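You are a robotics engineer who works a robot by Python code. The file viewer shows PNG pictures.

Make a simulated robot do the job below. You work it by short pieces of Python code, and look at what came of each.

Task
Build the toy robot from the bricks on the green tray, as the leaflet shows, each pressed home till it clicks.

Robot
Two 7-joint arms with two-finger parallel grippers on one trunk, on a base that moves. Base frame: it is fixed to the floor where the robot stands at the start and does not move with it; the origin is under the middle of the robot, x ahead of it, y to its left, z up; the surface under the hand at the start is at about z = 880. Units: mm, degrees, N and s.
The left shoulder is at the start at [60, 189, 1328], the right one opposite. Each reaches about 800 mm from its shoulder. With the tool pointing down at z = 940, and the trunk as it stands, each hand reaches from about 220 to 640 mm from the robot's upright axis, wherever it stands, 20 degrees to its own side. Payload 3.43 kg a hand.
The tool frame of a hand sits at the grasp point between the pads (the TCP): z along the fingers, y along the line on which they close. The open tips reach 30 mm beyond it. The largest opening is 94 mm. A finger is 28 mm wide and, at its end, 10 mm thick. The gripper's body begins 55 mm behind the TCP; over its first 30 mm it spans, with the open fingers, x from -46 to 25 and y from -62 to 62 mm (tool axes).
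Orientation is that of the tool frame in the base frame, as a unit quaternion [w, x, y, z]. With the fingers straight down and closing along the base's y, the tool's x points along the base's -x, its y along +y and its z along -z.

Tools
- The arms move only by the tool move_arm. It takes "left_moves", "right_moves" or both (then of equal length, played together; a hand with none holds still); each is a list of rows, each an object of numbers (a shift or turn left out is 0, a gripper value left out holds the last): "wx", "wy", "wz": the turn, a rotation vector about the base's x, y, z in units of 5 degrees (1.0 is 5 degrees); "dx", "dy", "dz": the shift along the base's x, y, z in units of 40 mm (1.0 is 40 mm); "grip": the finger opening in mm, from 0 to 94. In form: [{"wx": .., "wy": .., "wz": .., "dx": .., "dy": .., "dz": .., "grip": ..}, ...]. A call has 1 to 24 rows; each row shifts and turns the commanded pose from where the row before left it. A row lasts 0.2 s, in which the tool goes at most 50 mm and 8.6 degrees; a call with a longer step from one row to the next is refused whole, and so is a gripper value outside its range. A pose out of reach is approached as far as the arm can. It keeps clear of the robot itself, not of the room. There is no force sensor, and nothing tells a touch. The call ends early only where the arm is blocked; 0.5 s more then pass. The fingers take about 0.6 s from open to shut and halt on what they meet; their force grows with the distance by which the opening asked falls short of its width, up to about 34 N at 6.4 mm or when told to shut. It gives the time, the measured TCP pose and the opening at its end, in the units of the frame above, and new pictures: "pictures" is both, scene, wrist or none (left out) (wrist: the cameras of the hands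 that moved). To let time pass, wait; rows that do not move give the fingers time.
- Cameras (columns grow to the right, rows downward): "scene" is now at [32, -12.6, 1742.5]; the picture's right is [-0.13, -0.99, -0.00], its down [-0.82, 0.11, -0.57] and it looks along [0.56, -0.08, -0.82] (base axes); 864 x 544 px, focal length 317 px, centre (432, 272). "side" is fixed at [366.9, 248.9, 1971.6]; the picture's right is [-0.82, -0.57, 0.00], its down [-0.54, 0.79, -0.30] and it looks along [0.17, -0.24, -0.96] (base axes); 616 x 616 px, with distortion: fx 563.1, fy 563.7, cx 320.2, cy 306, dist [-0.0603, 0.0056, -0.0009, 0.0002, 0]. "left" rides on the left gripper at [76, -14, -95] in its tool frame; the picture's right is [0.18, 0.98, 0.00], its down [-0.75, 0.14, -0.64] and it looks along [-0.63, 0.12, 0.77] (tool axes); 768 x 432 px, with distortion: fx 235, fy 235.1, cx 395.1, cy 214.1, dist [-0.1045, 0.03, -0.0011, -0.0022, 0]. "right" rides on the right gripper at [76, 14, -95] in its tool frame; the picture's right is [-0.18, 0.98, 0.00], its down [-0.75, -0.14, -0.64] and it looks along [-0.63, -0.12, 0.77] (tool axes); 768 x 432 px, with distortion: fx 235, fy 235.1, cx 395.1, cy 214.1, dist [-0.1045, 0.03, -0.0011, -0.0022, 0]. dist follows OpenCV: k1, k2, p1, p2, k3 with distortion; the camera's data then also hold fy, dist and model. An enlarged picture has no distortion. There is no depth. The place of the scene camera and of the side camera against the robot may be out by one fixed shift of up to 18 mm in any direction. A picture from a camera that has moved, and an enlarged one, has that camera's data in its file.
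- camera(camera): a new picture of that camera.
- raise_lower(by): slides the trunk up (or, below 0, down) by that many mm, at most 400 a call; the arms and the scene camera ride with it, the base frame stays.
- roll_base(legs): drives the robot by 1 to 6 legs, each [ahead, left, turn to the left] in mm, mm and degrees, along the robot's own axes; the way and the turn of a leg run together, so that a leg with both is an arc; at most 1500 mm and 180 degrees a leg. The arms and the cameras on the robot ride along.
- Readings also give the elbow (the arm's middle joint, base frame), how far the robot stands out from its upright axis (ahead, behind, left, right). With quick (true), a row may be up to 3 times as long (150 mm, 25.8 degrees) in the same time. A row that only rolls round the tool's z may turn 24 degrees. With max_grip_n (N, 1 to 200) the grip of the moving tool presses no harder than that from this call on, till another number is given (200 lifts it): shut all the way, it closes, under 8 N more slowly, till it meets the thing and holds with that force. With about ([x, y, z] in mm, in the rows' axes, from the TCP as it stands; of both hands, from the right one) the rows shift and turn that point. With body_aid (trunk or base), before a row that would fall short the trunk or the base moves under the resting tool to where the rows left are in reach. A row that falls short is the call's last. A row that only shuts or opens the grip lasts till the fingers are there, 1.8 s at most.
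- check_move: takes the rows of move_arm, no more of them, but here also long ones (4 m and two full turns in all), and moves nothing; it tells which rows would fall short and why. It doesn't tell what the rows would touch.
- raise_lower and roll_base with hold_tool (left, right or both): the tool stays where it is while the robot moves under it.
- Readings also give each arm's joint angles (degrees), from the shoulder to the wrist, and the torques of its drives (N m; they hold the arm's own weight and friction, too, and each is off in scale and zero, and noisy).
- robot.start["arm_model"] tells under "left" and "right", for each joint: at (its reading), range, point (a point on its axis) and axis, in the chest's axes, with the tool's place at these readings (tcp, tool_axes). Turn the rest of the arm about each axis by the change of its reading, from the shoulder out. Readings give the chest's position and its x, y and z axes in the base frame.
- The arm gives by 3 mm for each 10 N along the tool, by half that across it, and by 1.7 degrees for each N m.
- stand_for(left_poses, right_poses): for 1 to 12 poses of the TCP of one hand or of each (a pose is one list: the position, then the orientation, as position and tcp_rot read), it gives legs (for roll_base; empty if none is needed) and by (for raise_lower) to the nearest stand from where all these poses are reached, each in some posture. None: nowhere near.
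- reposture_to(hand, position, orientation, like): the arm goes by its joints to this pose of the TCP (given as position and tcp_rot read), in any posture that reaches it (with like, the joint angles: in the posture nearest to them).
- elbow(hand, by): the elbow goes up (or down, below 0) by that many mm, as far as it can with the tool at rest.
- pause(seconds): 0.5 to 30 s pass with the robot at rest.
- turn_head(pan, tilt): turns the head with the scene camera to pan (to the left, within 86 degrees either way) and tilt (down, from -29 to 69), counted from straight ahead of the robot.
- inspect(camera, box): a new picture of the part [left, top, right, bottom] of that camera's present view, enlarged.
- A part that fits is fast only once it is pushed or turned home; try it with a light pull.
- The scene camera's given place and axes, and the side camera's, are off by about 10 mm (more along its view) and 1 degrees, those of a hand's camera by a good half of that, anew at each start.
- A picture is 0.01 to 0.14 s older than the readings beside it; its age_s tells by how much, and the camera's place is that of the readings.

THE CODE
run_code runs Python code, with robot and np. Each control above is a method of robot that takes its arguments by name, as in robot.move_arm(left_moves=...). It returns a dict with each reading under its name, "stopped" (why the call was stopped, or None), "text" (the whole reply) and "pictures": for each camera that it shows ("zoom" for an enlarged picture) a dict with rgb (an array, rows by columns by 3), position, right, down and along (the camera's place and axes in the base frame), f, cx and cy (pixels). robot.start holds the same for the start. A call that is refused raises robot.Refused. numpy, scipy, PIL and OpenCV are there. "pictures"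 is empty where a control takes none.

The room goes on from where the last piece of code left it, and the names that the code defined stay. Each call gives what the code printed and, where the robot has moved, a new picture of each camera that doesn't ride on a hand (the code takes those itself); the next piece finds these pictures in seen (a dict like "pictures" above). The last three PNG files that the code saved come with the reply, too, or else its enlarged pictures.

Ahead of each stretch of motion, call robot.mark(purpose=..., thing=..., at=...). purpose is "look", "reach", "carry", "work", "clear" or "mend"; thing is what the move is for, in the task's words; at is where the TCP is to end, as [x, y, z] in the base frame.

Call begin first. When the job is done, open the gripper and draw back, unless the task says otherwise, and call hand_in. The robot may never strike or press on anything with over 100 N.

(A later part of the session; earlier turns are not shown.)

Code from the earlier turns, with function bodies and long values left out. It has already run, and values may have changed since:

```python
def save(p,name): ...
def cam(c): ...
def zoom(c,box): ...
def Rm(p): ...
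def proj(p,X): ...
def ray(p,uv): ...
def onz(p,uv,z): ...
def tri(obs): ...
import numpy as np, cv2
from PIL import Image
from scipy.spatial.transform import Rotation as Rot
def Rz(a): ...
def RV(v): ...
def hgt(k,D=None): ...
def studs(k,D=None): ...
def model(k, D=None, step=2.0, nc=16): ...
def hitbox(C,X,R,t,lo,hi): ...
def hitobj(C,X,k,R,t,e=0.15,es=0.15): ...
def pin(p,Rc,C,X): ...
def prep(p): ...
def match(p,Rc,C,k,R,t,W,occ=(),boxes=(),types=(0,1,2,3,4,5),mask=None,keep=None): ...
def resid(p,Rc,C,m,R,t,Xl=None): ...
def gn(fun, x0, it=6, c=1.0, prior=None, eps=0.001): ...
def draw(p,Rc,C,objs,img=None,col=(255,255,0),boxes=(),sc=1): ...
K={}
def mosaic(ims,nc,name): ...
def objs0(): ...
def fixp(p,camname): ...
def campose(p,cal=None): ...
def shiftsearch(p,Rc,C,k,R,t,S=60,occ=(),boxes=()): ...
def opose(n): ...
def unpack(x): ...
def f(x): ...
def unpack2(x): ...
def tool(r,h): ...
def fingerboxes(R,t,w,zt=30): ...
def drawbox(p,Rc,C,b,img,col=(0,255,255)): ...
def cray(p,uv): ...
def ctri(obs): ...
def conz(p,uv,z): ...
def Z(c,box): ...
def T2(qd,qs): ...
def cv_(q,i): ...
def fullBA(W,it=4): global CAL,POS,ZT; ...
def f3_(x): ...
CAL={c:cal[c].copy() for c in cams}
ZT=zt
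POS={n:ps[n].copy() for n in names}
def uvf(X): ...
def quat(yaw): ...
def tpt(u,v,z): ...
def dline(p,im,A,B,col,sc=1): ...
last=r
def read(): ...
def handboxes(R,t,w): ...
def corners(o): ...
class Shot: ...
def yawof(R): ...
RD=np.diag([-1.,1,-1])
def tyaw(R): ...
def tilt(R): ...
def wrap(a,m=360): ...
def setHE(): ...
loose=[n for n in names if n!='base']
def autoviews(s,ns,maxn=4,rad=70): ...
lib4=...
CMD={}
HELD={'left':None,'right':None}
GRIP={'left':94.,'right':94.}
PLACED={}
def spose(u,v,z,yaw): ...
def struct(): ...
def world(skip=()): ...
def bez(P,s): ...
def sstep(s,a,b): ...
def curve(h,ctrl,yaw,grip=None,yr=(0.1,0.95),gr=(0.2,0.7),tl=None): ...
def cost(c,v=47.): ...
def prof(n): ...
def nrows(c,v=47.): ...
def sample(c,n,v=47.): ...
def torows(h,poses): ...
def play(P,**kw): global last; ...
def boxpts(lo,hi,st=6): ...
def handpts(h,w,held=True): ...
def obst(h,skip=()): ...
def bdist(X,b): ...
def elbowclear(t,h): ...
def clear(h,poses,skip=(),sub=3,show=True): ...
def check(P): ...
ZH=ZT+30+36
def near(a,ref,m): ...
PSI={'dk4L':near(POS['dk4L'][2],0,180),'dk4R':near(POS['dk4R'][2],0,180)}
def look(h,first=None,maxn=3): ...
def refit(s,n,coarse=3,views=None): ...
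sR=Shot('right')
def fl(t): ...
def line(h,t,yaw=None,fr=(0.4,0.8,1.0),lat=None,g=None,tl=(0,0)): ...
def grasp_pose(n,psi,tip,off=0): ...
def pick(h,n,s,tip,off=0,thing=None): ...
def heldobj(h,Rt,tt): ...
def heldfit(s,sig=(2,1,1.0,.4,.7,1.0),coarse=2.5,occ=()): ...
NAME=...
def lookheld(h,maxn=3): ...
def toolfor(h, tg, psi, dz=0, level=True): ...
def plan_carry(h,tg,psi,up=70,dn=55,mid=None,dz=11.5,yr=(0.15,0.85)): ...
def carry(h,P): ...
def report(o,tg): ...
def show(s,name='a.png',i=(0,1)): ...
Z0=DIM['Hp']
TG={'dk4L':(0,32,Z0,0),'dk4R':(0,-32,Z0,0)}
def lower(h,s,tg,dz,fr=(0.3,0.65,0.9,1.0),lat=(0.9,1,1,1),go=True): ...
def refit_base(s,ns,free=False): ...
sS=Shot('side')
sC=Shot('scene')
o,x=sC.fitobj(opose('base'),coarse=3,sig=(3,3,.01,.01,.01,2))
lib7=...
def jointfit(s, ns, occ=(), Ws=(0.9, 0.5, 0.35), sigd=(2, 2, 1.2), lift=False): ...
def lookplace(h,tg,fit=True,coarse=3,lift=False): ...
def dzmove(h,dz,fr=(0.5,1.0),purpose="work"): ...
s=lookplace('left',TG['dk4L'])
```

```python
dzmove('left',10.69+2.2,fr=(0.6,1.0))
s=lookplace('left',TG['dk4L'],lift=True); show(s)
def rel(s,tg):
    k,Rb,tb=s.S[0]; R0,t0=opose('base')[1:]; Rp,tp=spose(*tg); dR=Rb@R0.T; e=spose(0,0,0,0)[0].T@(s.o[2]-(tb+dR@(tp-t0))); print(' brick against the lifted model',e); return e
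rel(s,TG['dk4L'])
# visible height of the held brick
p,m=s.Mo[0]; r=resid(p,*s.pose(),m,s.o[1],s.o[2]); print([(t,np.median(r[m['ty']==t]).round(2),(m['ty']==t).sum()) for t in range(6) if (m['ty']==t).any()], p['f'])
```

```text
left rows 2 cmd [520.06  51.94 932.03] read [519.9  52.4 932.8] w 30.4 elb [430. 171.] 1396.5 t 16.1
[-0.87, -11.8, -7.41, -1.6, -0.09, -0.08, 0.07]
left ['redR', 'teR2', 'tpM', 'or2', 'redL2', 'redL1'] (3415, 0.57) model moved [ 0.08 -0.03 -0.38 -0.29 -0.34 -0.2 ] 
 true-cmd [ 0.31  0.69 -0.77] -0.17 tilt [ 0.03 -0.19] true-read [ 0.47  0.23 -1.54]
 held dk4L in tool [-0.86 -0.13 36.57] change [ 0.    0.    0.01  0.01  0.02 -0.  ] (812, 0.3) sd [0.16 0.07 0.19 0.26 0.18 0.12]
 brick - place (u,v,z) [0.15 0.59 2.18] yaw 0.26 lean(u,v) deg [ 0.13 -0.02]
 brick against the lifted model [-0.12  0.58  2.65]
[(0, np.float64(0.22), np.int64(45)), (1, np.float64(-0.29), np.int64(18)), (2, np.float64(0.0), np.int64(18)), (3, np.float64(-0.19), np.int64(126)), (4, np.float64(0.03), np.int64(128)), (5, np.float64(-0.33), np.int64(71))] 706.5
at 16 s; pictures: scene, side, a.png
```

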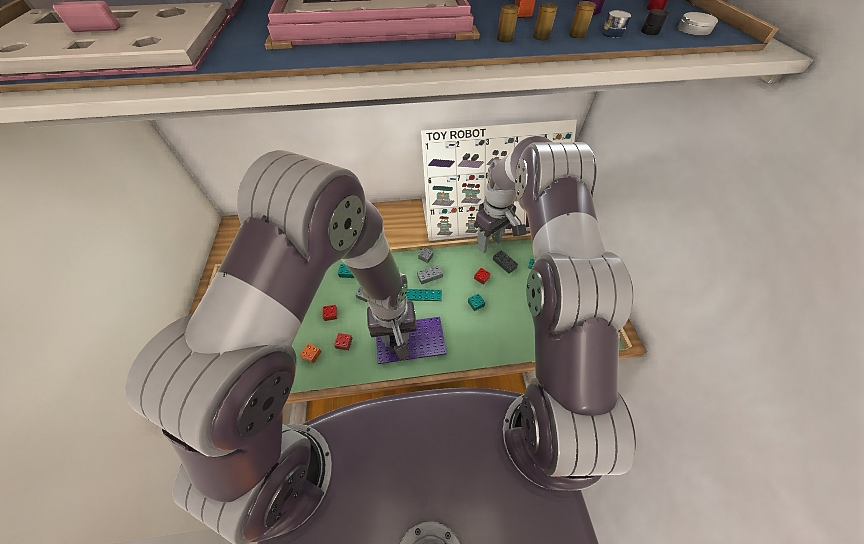

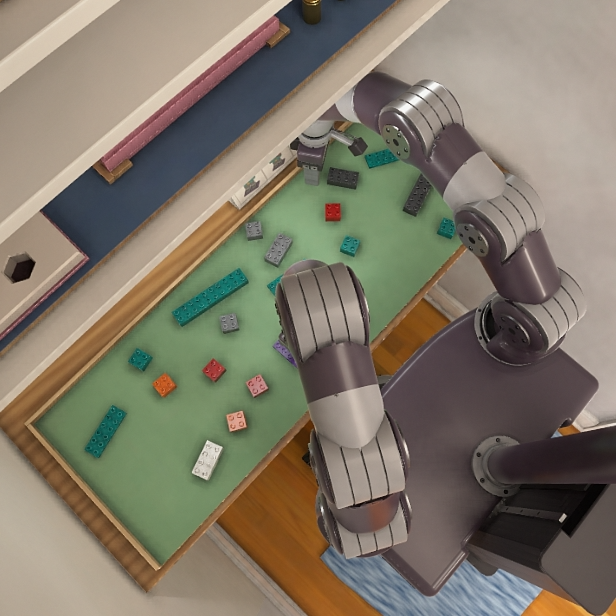

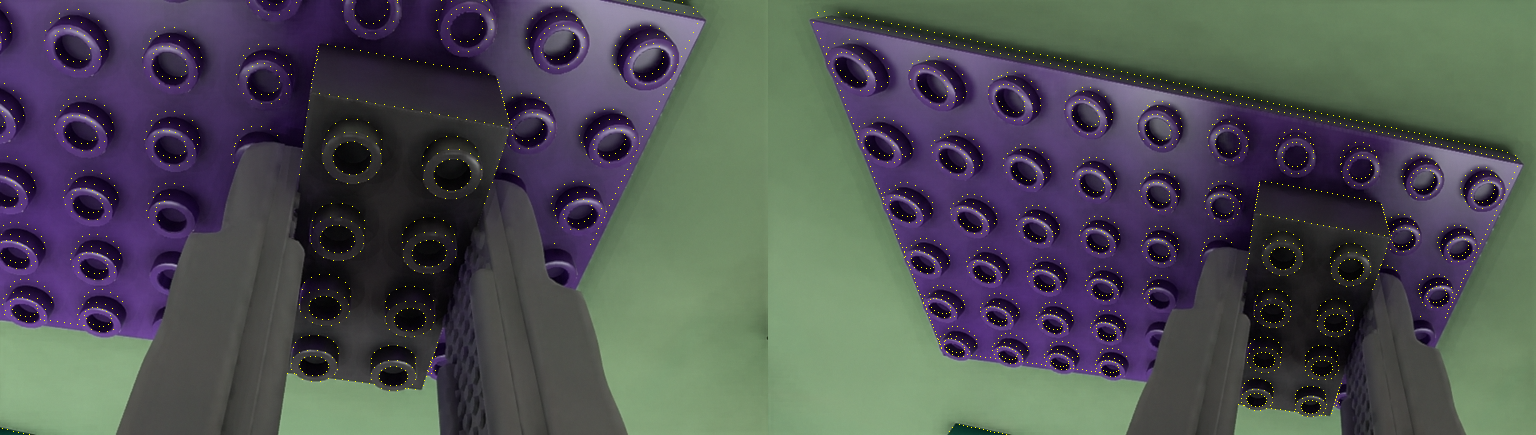

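```python
lib8=r'''
def pullcheck(h,tg,sprev,coarse=2.5):
    # camera against the model (start: as in the pressed state) and against loose bricks
    s=Shot(h); Rp,Cp=sprev.pose()
    def setpose(R,C):
        c=CAL[h]; s.e[:3]=np.degrees(Rot.from_matrix(R@s.full['R0'].T).as_rotvec())-c[:3]; s.e[3:]=s.full['R0']@(C-s.full['position'])-c[3:]
    setpose(Rp,Cp); ho=heldobj(h,*s.tool()); S=struct()
    s.add(np.concatenate([corners(o) for o in S+[ho]]),mg=4)
    s.fit(S,occ=[ho],coarse=coarse,sig=(1,1,1,5,5,5)); qa=s.q; Ra,ta=s.tool()
    o=heldfit(s,sig=(.5,.5,.5,.4,.5,.5),coarse=0); s.err=report(o,tg); s.o=o; ea=s.e.copy()
    setpose(Rp,Cp+[0,0,2]); ns=autoviews(s,loose,4,100); up=None
    if ns:
        s.fit([opose(n) for n in ns],occ=S+[ho],coarse=3); s.true=s.tool(); up=s.true[1]-sprev.tool()[1]; print(' hand rose',up,s.q,'true-cmd',s.true[1]-CMD[h][1])
    s.e[:]=ea
    print(' hand against model since the press',ta-sprev.tool()[1],qa,'| gap before',sprev.err[2].round(2),'now',s.err[2].round(2))
    return s
'''
open('lib8.py','w').write(lib8); exec(lib8)
s2=Shot('left'); ho=heldobj('left',*s2.tool()); s2.add(corners(opose('base')))
s2.fit(struct(),occ=[ho],coarse=4,sig=(1,1,1,5,5,5)); print(s2.q); s2.o=heldobj('left',*s2.tool()); report(s2.o,TG['dk4L']); print(s2.tool()[1]-CMD['left'][1]); show(s2)
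s3=Shot('left'); ns=autoviews(s3,loose,4,100); s3.fit([opose(n) for n in ns],coarse=3); print(s3.q,s3.tool()[1]-CMD['left'][1])
```

```text
(1677, 0.28)
 brick - place (u,v,z) [-0.31  0.05  1.13] yaw 0.12 lean(u,v) deg [ 0.08 -0.16]
[-0.25  0.12 -1.81]
(1922, 0.41) [ 0.31  0.67 -0.75]
at 16 s; pictures: a.png
```

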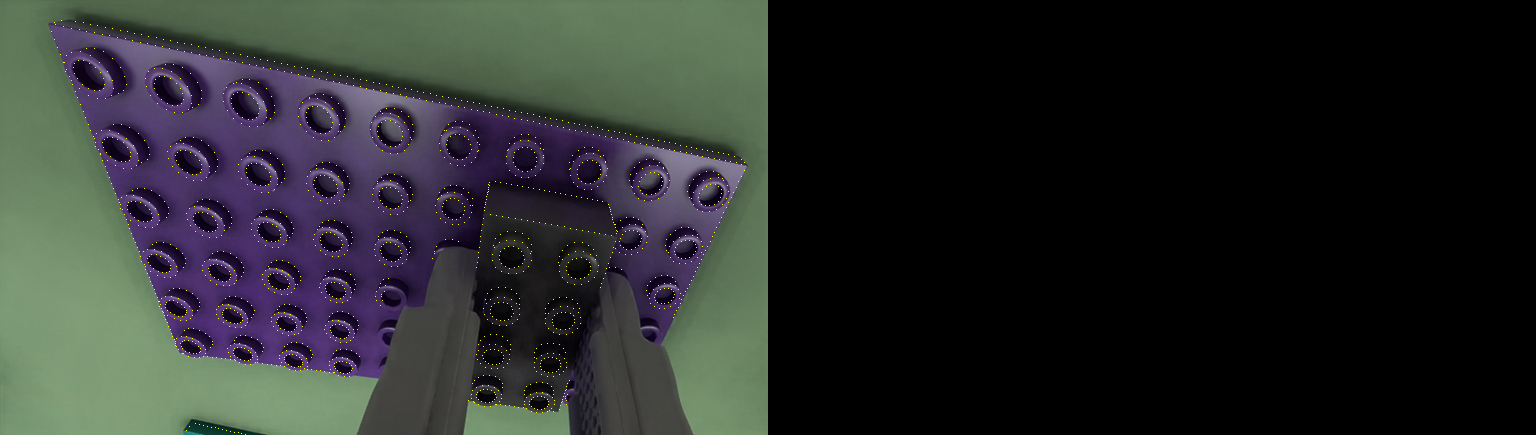

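```python
lib9=r'''
def zeff(s,e=None):
    e=s.err if e is None else e; Rs=spose(0,0,0,0)[0]; d=Rs.T@(s.pose()[1]-(s.o[2]+[0,0,hgt(s.o[0])])); hz=np.hypot(d[0],d[1])
    return float(e[2]-(e[:2]@d[:2])/hz*d[2]/hz)
def hoverpose(n,psi,off=0,z=None):
    t,y=grasp_pose(n,psi,0,off); t[2]=(ZH if z is None else z); PSI[n]=y; return t,y
def plan_leave(h,tg,zseat,nxt,psi,gopen=43,g=46,off=0,up=60,dn=40,mid=None,yr=(0.25,0.95),z=None,tend=None):
    # set down, open, rise and go to the halt above the next brick. Does not move.
    R0,t0=CMD[h]; g0=GRIP[h]; n=HELD[h][0]; hd=HELD[h]
    t1=np.array([t0[0],t0[1],zseat]); pre=[(R0,t1,g0),(R0,t1,float(gopen))]
    PLACED[n]=tg; HELD[h]=None; CMD[h]=(R0,t1); GRIP[h]=gopen
    if nxt: t,y=hoverpose(nxt,psi,off,z)
    else: t,y=np.array(tend,float),psi
    yn=near(tyaw(R0),PSI[n+'p'],360)
    c=curve(h,[t1+[0,0,up],t1+[0,0,up]]+([] if mid is None else list(mid))+[t+[0,0,dn],t],tyaw(R0)+y-yn,g,yr=yr,gr=(0.4,0.8),tl=(0,0)); P=sample(c,nrows(c))
    clear(h,P); clear(h,P[3:],show=False)
    del PLACED[n]; HELD[h]=hd; CMD[h]=(R0,t0); GRIP[h]=g0
    return pre+P
def leave(h,tg,P,nxt,other=None):
    n=HELD[h][0]
    robot.mark(purpose="clear",thing=NAME[n],at=fl(P[1][1])); play({h:P[:2]})
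    PLACED[n]=tg; HELD[h]=None
    robot.mark(purpose="reach" if nxt else "clear",thing=NAME[nxt or n],at=fl(P[-1][1]))
    Q={h:P[2:]}
    if other: Q.update(other)
    play(Q)
'''
open('lib9.py','w').write(lib9); exec(lib9)
TG['dk4L']=(0,32,Z0+0.57,0); TG['dk4R']=(0,-32,Z0+0.57,0); PSI['dk4Lp']=-6.5
P=plan_leave('left',TG['dk4L'],CMD['left'][1][2]-2.2,'gyL',-41)
CMD['right']=sR.tool(); t,y=hoverpose('dk4R',23); c=curve('right',[t],y,tl=(0,0)); PR=sample(c,len(P)-2); clear('right',PR)
print([fl(p[1]) for p in P])
leave('left',TG['dk4L'],P,'gyL',{'right':PR})
sR=look('right','dk4R'); print(refit(sR,'dk4R')-POS['dk4R'])
def lookmodel(c='scene',coarse=3):
    s=Shot(c); S=struct(); s.add(np.concatenate([corners(o) for o in S]),mg=3); ns=autoviews(s,loose,3,150)
    s.fit(S+[opose(n) for n in ns],coarse=coarse,sig=(.3,.3,.3,3,3,3),Ws=(1.2,)); d=jointfit(s,ns,Ws=(1.2,0.7,0.5)); print(c,ns,s.q,'model moved',d); return s
sC=lookmodel(); mosaic([sC.img(world(),0),sR.img(world(),0)],2,'a.png')
```

```text
left 8 rows; clearance [('dk4L', (5.4, 0)), ('base', (7.8, 0)), ('gyL', (14.7, 7)), ('te10', (28.9, 7)), ('redL1', (51.3, 7))] elbow 37
right 8 rows; clearance [('leaflet', (12.8, 0)), ('dk4R', (13.7, 4)), ('rimF', (25.6, 0)), ('redR', (31.9, 5)), ('tpR', (44.0, 7))] elbow 32
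[[520.1, 51.9, 929.8], [520.1, 51.9, 929.8], [520.2, 52.0, 944.6], [531.4, 56.1, 974.4], [556.6, 65.3, 983.4], [585.9, 76.0, 984.8], [619.5, 88.2, 981.5], [648.7, 98.8, 973.9], [667.7, 105.8, 961.5], [670.7, 106.9, 952.8]]
left rows 2 cmd [520.06  51.94 929.83] read [520.9  52.  930.6] w 43.5 elb [432. 172.] 1395.1 t 16.8
left rows 8 cmd [670.7  106.88 952.79] read [670.8 107.4 952.9] w 45.6 elb [483. 232.] 1380.9 t 19.8
right rows 8 cmd [ 669.5  -286.71  952.79] read [ 669.8 -286.3  952.3] w 46.2 elb [ 507. -148.] 1347.9 t 19.8
right ['dk4R', 'tpR', 'redR', 'teR2'] (1578, 0.29) e [ 0.01 -0.02  0.11  1.26 -1.82 -0.52] 
  true-cmd [-0.35  0.05 -1.27] 0.09 tilt [ 0.13 -0.22] | true-read [-0.64 -0.36 -0.78] -0.04 tiltread [ 0.05 -0.22]
[ 0.01 -0.02  0.05]
scene ['gy4', 'redR', 'teR2', 'tpM', 'or2', 'redL2', 'redL1'] (8034, 0.22) model moved [0.45 0.49 0.18 0.   0.   0.  ]
at 20 s; pictures: scene, side, a.png
```

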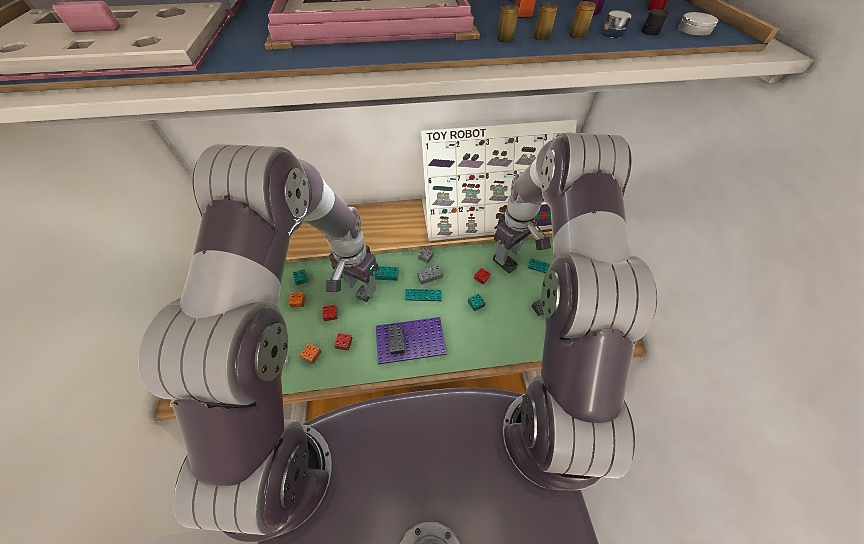

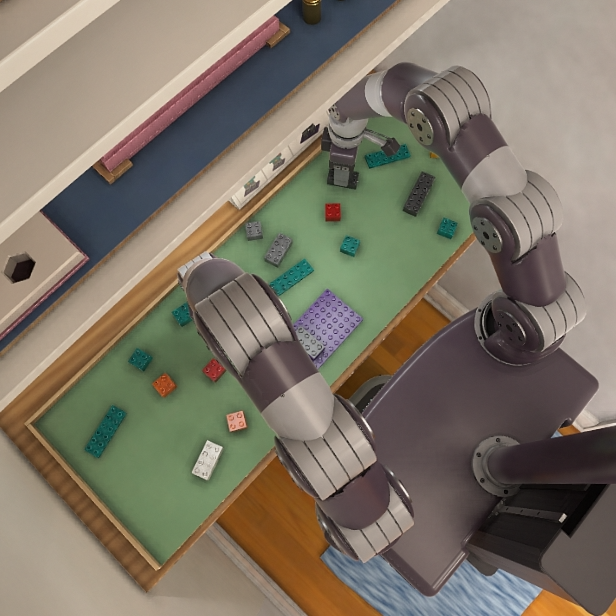

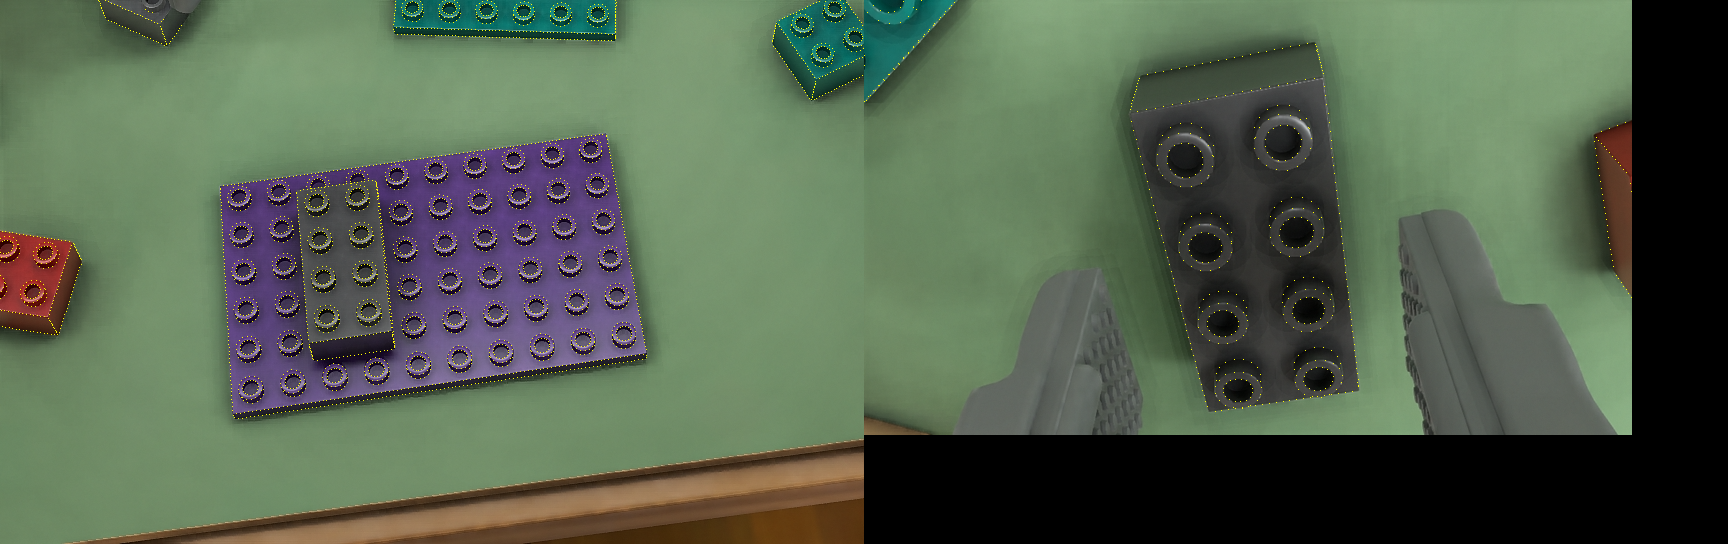

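```python
def pickcarry(h,n,s,tip,psi,off=0,minc=4,**kw):
    pick(h,n,s,tip,off); w=last[h+'_width']; assert 28<w<33, w
    s,o=lookheld(h); PSI[n+'p']=psi
    P=plan_carry(h,TG[n],psi,**kw); c,el=clear(h,P,show=False)
    return s,P,c,el
s,P,c,el=pickcarry('right','dk4R',sR,6.5,-6.5,up=75,dn=65)
assert c>4 and el>15
carry('right',P)
s=lookplace('right',TG['dk4R']); show(s)
```

```text
right 3 rows; clearance [('dk4R', (7.0, 2)), ('redR', (24.7, 2)), ('tpR', (35.6, 2)), ('rimF', (47.7, 2)), ('leaflet', (54.9, 1))] elbow 33
right rows 5 cmd [ 669.5  -286.71  923.29] read [ 670.8 -286.2  925.1] w 30.6 elb [ 518. -151.] 1327.3 t 21.6
right ['tpR', 'redR'] (795, 0.3) true-cmd [ 0.93 -0.07 -0.24] 0.04 tilt [0.01 0.36]
 held dk4R in tool [-0.04  0.02 36.04] change [ 0.02  0.03 -0.46  0.04 -0.37  0.02] (406, 0.27) sd [0.17 0.08 0.22 0.3  0.22 0.14]
 brick at [ 670.24 -286.74  887.02] -156.21613448987384 tilt [0.12 0.  ]
right 10 rows; clearance [('base', (7.5, 9)), ('redR', (18.3, 2)), ('dk4L', (20.9, 9)), ('tpR', (31.4, 0)), ('teR2', (34.4, 3))] elbow 30
right rows 10 cmd [513.86 -11.22 940.61] read [514.7 -11.1 944.2] w 30.6 elb [423.   7.] 1401.2 t 24.1
right ['tpR', 'teR2', 'redL1'] (3426, 0.39) model moved [ 0.04 -0.08 -0.    0.    0.   -0.  ] 
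 true-cmd [1.03 0.7  2.01] 0.2 tilt [-0.04  0.33] true-read [ 0.19  0.59 -1.58]
 held dk4R in tool [-0.08  0.03 35.99] change [-0.04  0.01 -0.05  0.01 -0.01  0.03] (780, 0.26) sd [0.14 0.07 0.19 0.27 0.2  0.12]
 brick - place (u,v,z) [ 0.73  0.85 13.56] yaw 0.17 lean(u,v) deg [-0.06  0.13]
at 24 s; pictures: scene, side, a.png
```

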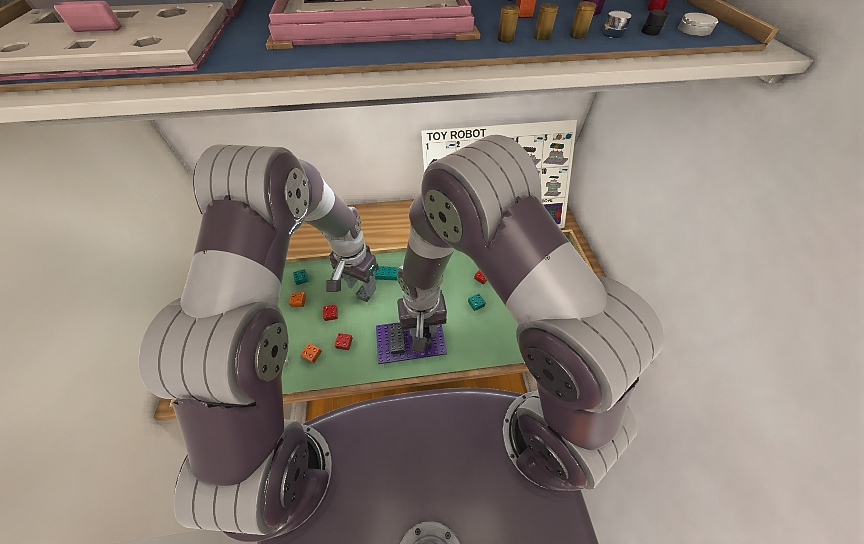

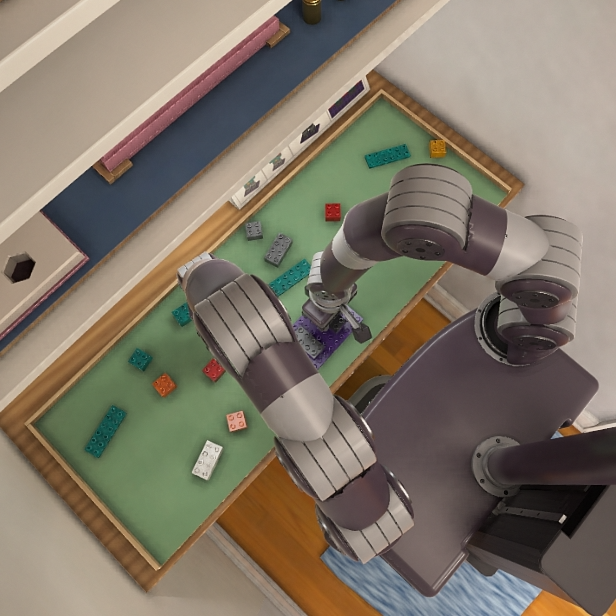

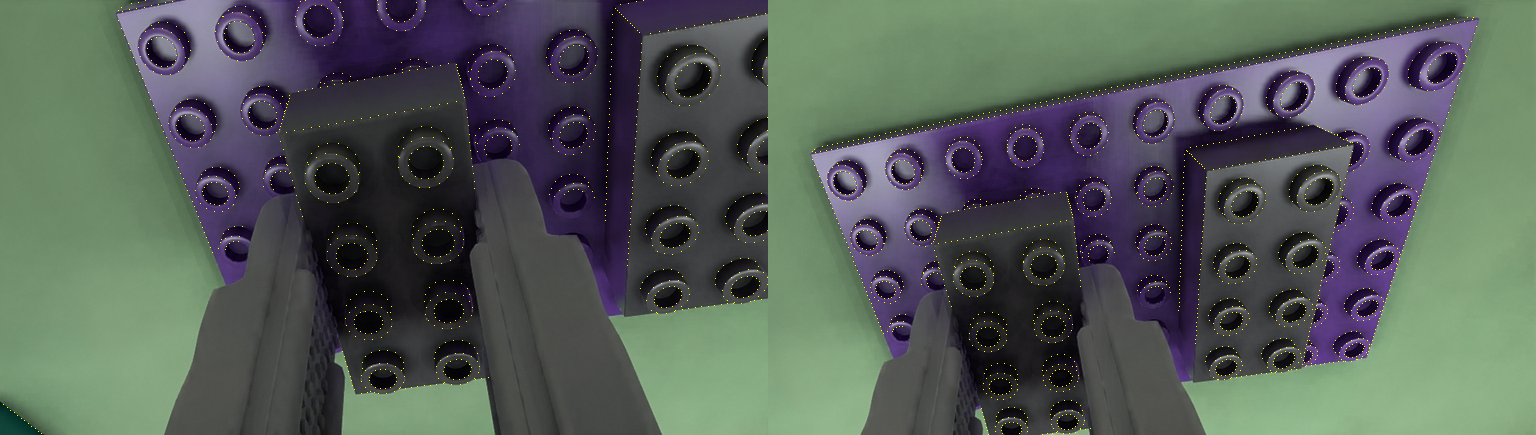

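```python
def press(h,s,tg,depth=9.5):
    z0=s.err[2]; zs=np.array([z0-(z0-5)*0.5,5,1.5,-3,-depth*0.75,-depth]); fr=(z0-zs)/(z0+depth)
    lower(h,s,tg,-depth,fr=fr,lat=(0.9,1,1,1,1,1)); print(last[h+'_joint torques'])
    s=lookplace(h,tg); s.ze=zeff(s); print(' gap',round(s.ze,2)); return s
def pull(h,sp,tg,up=2.8):
    zs=sp.tool()[1][2]; dzmove(h,zs+up-CMD[h][1][2],fr=(0.6,1.0))
    s=pullcheck(h,tg,sp); s.ze=zeff(s); s.zs=zs; print(' gap',round(sp.ze,2),'->',round(s.ze,2)); return s
sp=press('right',s,TG['dk4R'])
if abs(sp.ze)<0.45:
    s=pull('right',sp,TG['dk4R']); show(s,i=(0,))
else: show(sp)
```

```text
right rows 6 cmd [513.86 -11.29 919.57] read [513.7 -12.5 933.7] w 30.3 elb [428.  10.] 1395.6 t 25.6
[-1.2, 1.15, 1.58, 0.78, 0.16, -0.52, 0.09]
right ['tpR', 'teR2', 'redL1'] (3248, 0.39) model moved [-0.05 -0.02  0.01  0.    0.    0.  ] 
 true-cmd [ 0.59 -0.66 12.88] -0.27 tilt [ 0.1  -0.56] true-read [ 0.75  0.54 -1.26]
 held dk4R in tool [-0.04 -0.01 35.27] change [-0.13 -0.04 -0.71  0.02  1.03 -0.04] (818, 0.28) sd [0.15 0.07 0.19 0.27 0.19 0.12]
 brick - place (u,v,z) [ 0.99 -0.5   4.09] yaw -0.24 lean(u,v) deg [ 0.1  -0.09]
 gap 5.52
at 26 s; pictures: scene, side, a.png
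```

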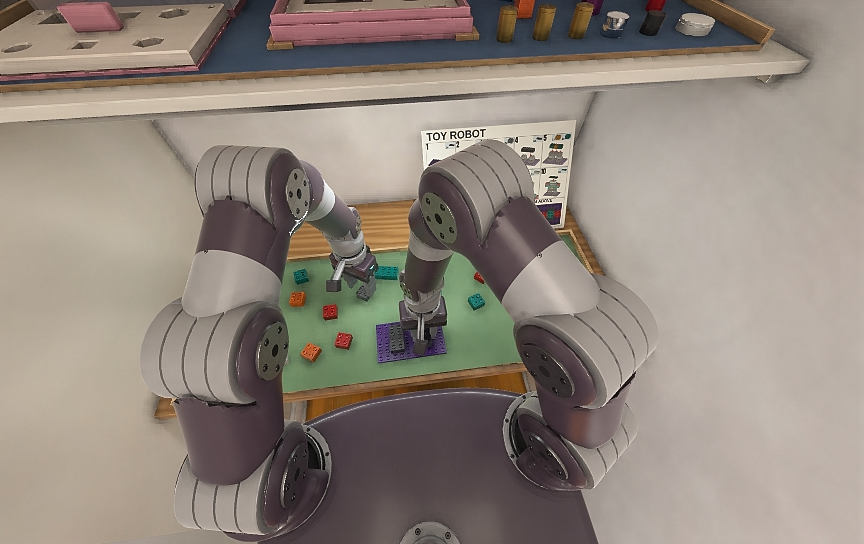

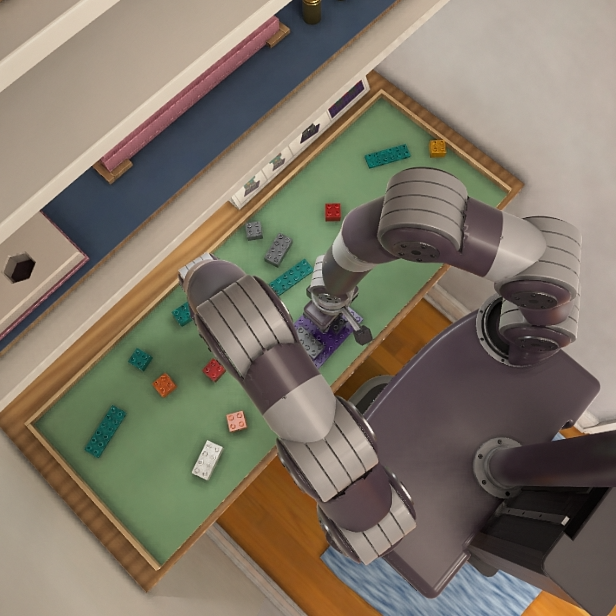

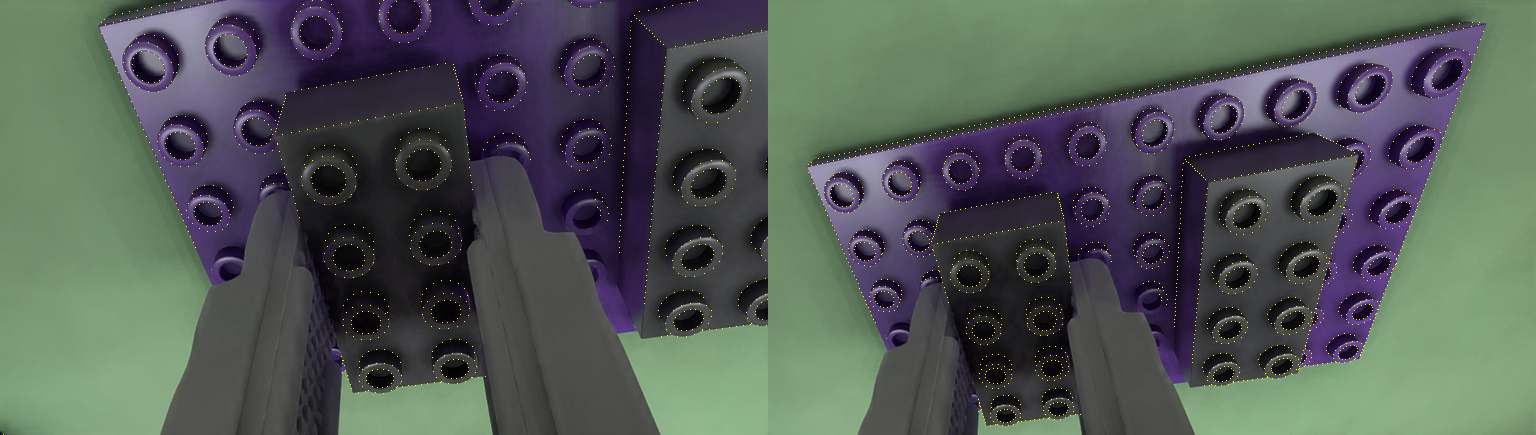

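```python
def slide(h,s,k=1.5,touch=1.2):
    R0,t0=CMD[h]; Rs=spose(0,0,0,0)[0]; d=-k*Rs@np.array([s.err[0],s.err[1],0]); z=s.tool()[1][2]-touch
    dy=-wrap(yawof(s.o[1])-yawof(Rs),90)
    P=[]
    if z-t0[2]>1.0: P+=[(R0,np.array([t0[0],t0[1],z]),GRIP[h])]*2
    P+=[(Rz(dy*f)@R0,np.array([t0[0],t0[1],z])+d*f,GRIP[h]) for f in(0.5,1)]
    robot.mark(purpose="mend",thing=NAME[HELD[h][0]],at=fl(P[-1][1])); play({h:P}); print(last[h+'_joint torques'])
slide('right',sp)
s=lookplace('right',TG['dk4R']); print(zeff(s)); show(s)
```

```text
right rows 4 cmd [512.47 -10.37 931.24] read [513.3 -10.6 932.8] w 30.3 elb [427.  12.] 1397.3 t 26.4
[-1.03, -9.66, -5.83, -1.36, 0.11, -0.06, 0.12]
right ['tpR', 'teR2', 'redL1'] (3137, 0.38) model moved [-0.16 -0.03 -0.27  0.    0.    0.  ] 
 true-cmd [ 0.88 -0.98  0.49] -0.56 tilt [ 0.05 -0.32] true-read [ 0.05 -0.75 -1.06]
 held dk4R in tool [ 0.11  0.02 35.09] change [ 0.13  0.03 -0.19 -0.01  0.13 -0.02] (814, 0.25) sd [0.14 0.07 0.18 0.27 0.19 0.12]
 brick - place (u,v,z) [-0.15  0.01  3.57] yaw 0.0 lean(u,v) deg [ 0.46 -0.03]
3.3652788986917117
at 26 s; pictures: scene, side, a.png
```

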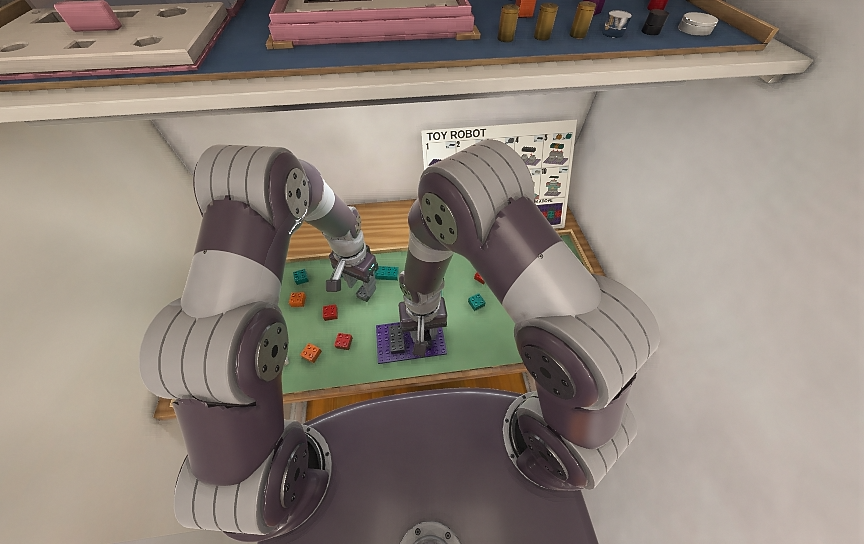

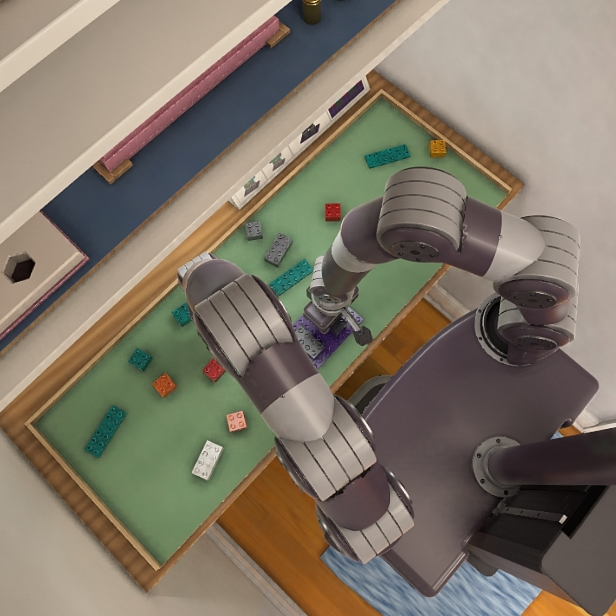

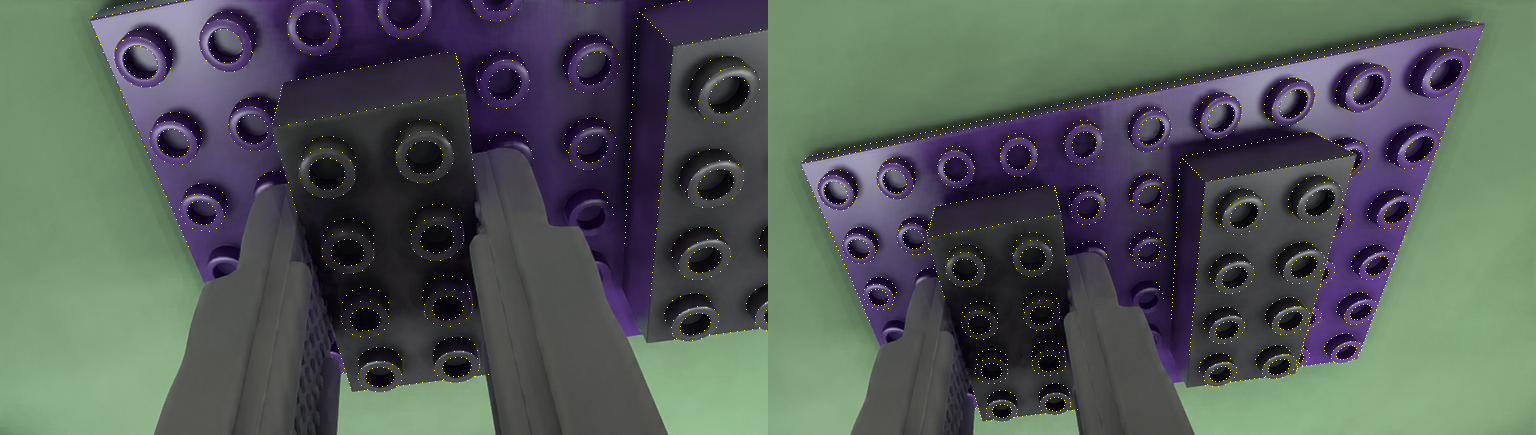

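```python
def presshome(h,s,tg,depth=9.0,relax=0.5):
    R0,t0=CMD[h]; tt=s.tool()[1]; t=np.array([*(t0[:2]+relax*(tt[:2]-t0[:2])),tt[2]-s.err[2]-depth])
    robot.mark(purpose="work",thing=NAME[HELD[h][0]],at=fl(t))
    play({h:line(h,t,fr=(0.35,0.7,1.0),tl=None)}); print(last[h+'_joint torques'])
    s=lookplace(h,tg); s.ze=zeff(s); print(' gap',round(s.ze,2)); return s
sp=presshome('right',s,TG['dk4R'])
if abs(sp.ze)<0.45:
    s=pull('right',sp,TG['dk4R']); show(s,i=(0,))
else: show(sp)
```

```text
right rows 3 cmd [512.91 -10.86 919.16] read [512.7 -12.1 929.2] w 30.3 elb [430.  14.] 1388.9 t 27.3
[-0.35, -2.28, -1.78, -0.32, 0.0, -0.27, 0.14]
right ['tpR', 'teR2'] (2841, 0.36) model moved [ 0.23 -0.15 -0.06 -0.    0.    0.  ] 
 true-cmd [ 0.59 -0.6   8.99] -0.58 tilt [ 0.03 -0.43] true-read [ 0.8   0.64 -1.04]
 held dk4R in tool [ 0.09  0.01 35.01] change [ 0.01 -0.01 -0.08 -0.03 -0.2   0.02] (816, 0.25) sd [0.15 0.07 0.19 0.27 0.19 0.11]
 brick - place (u,v,z) [-0.13  0.03  0.07] yaw 0.01 lean(u,v) deg [ 0.16 -0.05]
 gap -0.11
right rows 2 cmd [512.91 -10.86 930.96] read [515.  -13.2 932.2] w 30.3 elb [427.  14.] 1394.8 t 28.6
[-0.45, -10.94, -6.92, -1.78, 0.0, 0.1, 0.07]
 held dk4R in tool [ 0.05  0.03 35.03] change [-0.03  0.02  0.02 -0.01 -0.05 -0.01] (407, 0.25) sd [0.2  0.1  0.26 0.34 0.27 0.18]
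 brick - place (u,v,z) [-0.15  0.03  0.14] yaw -0.01 lean(u,v) deg [ 0.09 -0.04]
 hand rose [ 0.61 -0.32  1.8 ] (825, 0.52) true-cmd [ 1.2  -0.92 -1.  ]
 hand against model since the press [-0.07 -0.    0.09] (1627, 0.29) | gap before 0.07 now 0.14
 gap -0.11 -> -0.07
at 29 s; pictures: scene, side, a.png
```

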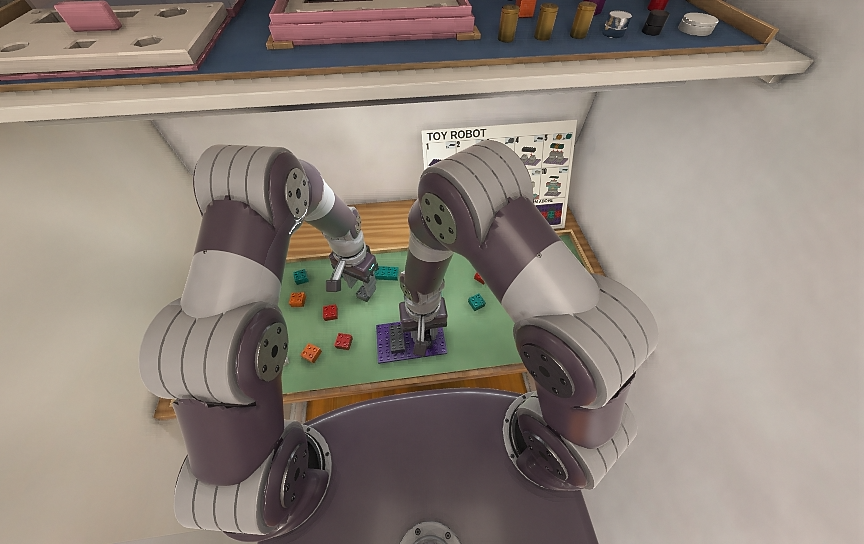

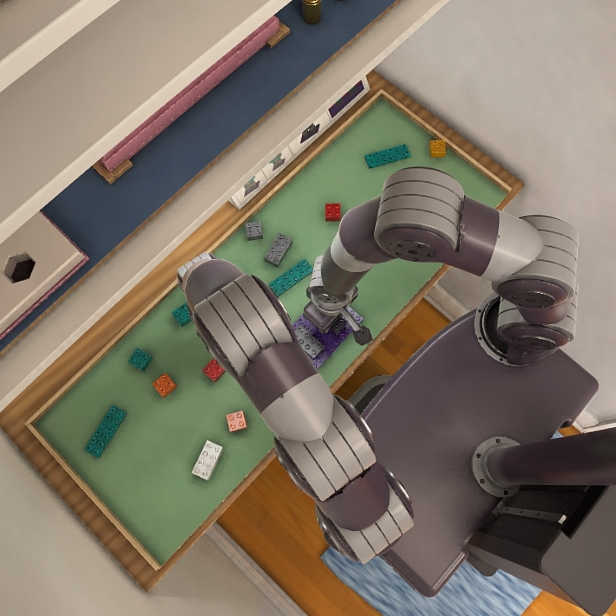

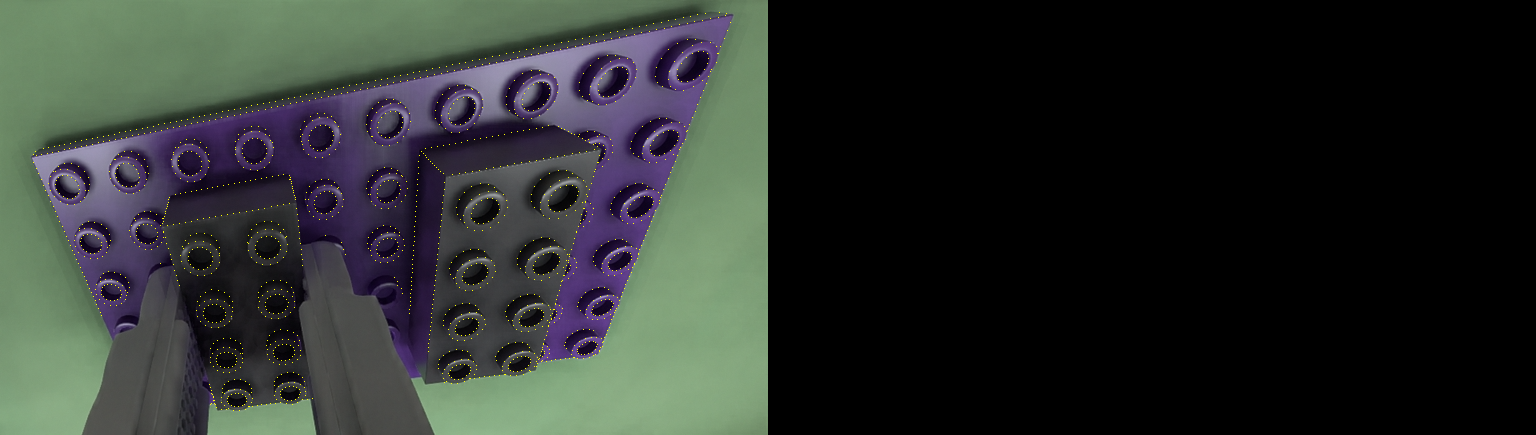

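```python
P=plan_leave('right',TG['dk4R'],s.zs,'gyR',-45,g=41,off=5,up=50,dn=25)
print([fl(p[1]) for p in P])
t,y=grasp_pose('gyR',-45,4,5); X=handpts('right',41,False)@(Rz(y)@RD).T+t
print(sorted([(round(bdist(X,b).min(),1),b[0]) for b in obst('right')])[:4])
```

```text
right 9 rows; clearance [('other', (-0.5, 6)), ('dk4R', (4.9, 0)), ('base', (6.0, 0)), ('leaflet', (6.9, 8)), ('dk4L', (11.2, 0))] elbow 39
[[512.9, -10.9, 928.2], [512.9, -10.9, 928.2], [513.4, -11.0, 942.3], [531.4, -16.0, 965.5], [563.7, -25.0, 972.0], [600.1, -35.1, 973.7], [640.9, -46.4, 972.9], [681.7, -57.8, 970.2], [718.6, -68.0, 965.3], [741.1, -74.3, 958.9], [747.0, -75.9, 952.8]]
[(np.float64(2.1), 'rimF'), (np.float64(4.5), 'gyR'), (np.float64(6.9), 'leaflet'), (np.float64(8.4), 'gy4')]
at 29 s; pictures: none, as the robot has not moved
```

```python
def hboxes(h,w):
    yc=(-5,35) if h=='right' else (-35,5); m=max(52,w/2+19)
    return [((-46,-30,-130),(25,30,-55)),((-25,-m,-112),(25,m,-55)),((70,yc[0],-126),(106,yc[1],-84)),((25,yc[0],-135),(75,yc[1],-105)),((-42,-42,-245),(42,42,-112))]
def handpts(h,w,held=True):
    X=[boxpts(lo,hi,14) for lo,hi in hboxes(h,w)]
    for s in(1,-1):
        for y1,z0,z1 in((10,10,30),(17,-55,10)):
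            ys=sorted((s*w/2,s*(w/2+y1))); X.append(boxpts((-14,ys[0],z0),(14,ys[1],z1),5))
    if held and HELD[h]:
        n,Rr,tr=HELD[h]; k=K[n]; X.append(boxpts((-k[0]*8,-k[1]*8,0),(k[0]*8,k[1]*8,hgt(k)),6)@Rr.T+tr)
    return np.concatenate(X)
src=lib4[lib4.index('def clear'):lib4.index('def check')]
src=src.replace("B+=[('other',Ro,to,(-46,-66,-245),(45,66,30)),('othercam',Ro,to,(40,-32,-125),(108,32,-76))]","wo=max(GRIP[oh],32); B+=[('other',Ro,to,lo,hi) for lo,hi in hboxes(oh,wo)+[((-14,-wo/2-17,-55),(14,wo/2+17,30))]]")
exec(src)
P=plan_leave('right',TG['dk4R'],s.zs,'gyR',-45,g=41,off=5,up=50,dn=25)
P=plan_leave('right',TG['dk4R'],s.zs,'gyR',-45,g=41,off=5,up=50,dn=25,mid=[[680,-130,975]],yr=(0.45,1.0))
check({'right':P});
```

```text
right 9 rows; clearance [('dk4R', (4.9, 0)), ('base', (6.0, 0)), ('leaflet', (6.9, 8)), ('dk4L', (11.2, 0)), ('gyR', (13.7, 8))] elbow 39
right 10 rows; clearance [('dk4R', (5.0, 0)), ('base', (6.3, 0)), ('leaflet', (6.9, 9)), ('dk4L', (11.4, 0)), ('gyR', (13.7, 9))] elbow 36
check: every row is in reach
at 29 s; pictures: scene, side
```

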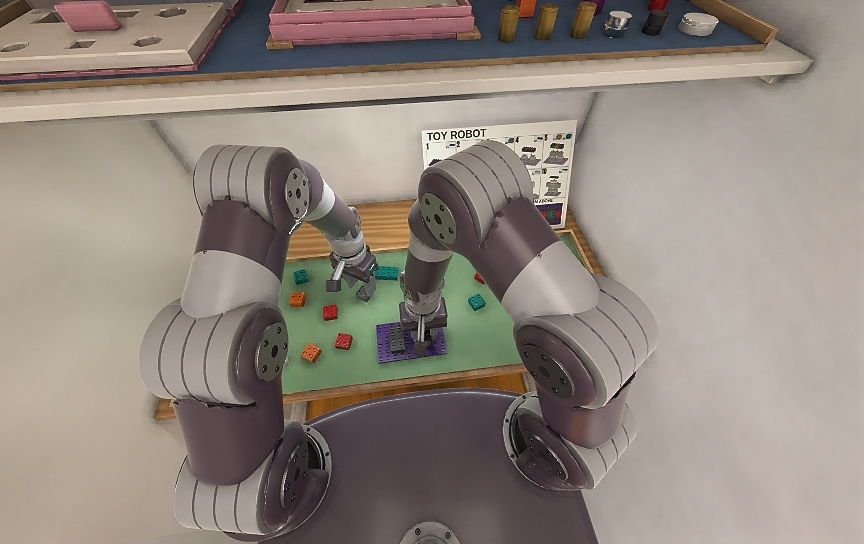

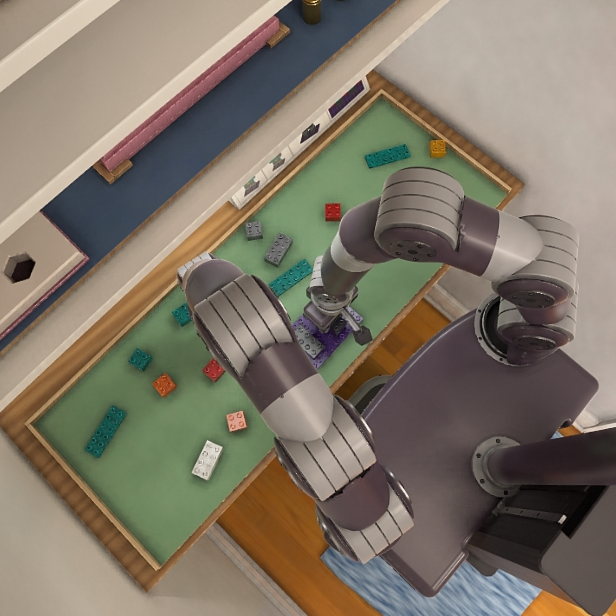

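```python
leave('right',TG['dk4R'],P,'gyR')
sC=lookmodel()
def lookpick(h,n):
    s=look(h,n); d=refit(s,n)-POS[n]; print(' ',n,'shift',d,s.qo); s.ok=np.abs(d[:2]).max()<1.2 and s.qo[0]>120 and s.qo[1]<0.7
    if s.ok: POS[n]=POS[n]+d
    return s
sR=lookpick('right','gyR'); sL=lookpick('left','gyL')
mosaic([sC.img(world(),0),sR.img(world(),0),sL.img(world(),0),sR.full['rgb']],2,'a.png')
```

```text
right rows 2 cmd [512.91 -10.86 928.16] read [513.8 -11.7 929.5] w 43.5 elb [429.  14.] 1393.7 t 29.3
right rows 10 cmd [746.97 -75.91 952.79] read [748.2 -77.3 951.3] w 41.3 elb [530. -25.] 1308.0 t 31.8
scene ['gy4', 'redR', 'teR2', 'tpM', 'or2', 'redL2', 'redL1'] (8251, 0.22) model moved [ 0.31 -0.24  0.08  0.    0.    0.  ]
right ['gyR', 'gy4', 'teR2', 'redR'] (1428, 0.39) e [-0.03 -0.02  0.17 -0.18 -0.48 -0.41] 
  true-cmd [ 0.36 -2.6  -2.68] -0.28 tilt [-0.07 -0.08] | true-read [-0.87 -1.21 -1.19] 0.02 tiltread [0. 0.]
  gyR shift [-0.01 -0.   -0.02] (400, 0.42)
left ['gyL', 'te10', 'or1', 'redL1'] (1509, 0.3) e [ 0.   -0.02 -0.   -1.57 -0.86  0.63] 
  true-cmd [ 0.92  1.12 -1.38] -0.07 tilt [-0.24 -0.17] | true-read [ 0.41 -0.7  -1.99] -0.08 tiltread [-0.08 -0.21]
  gyL shift [0.   0.01 0.1 ] (392, 0.4)
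at 32 s; pictures: scene, side, a.png
```

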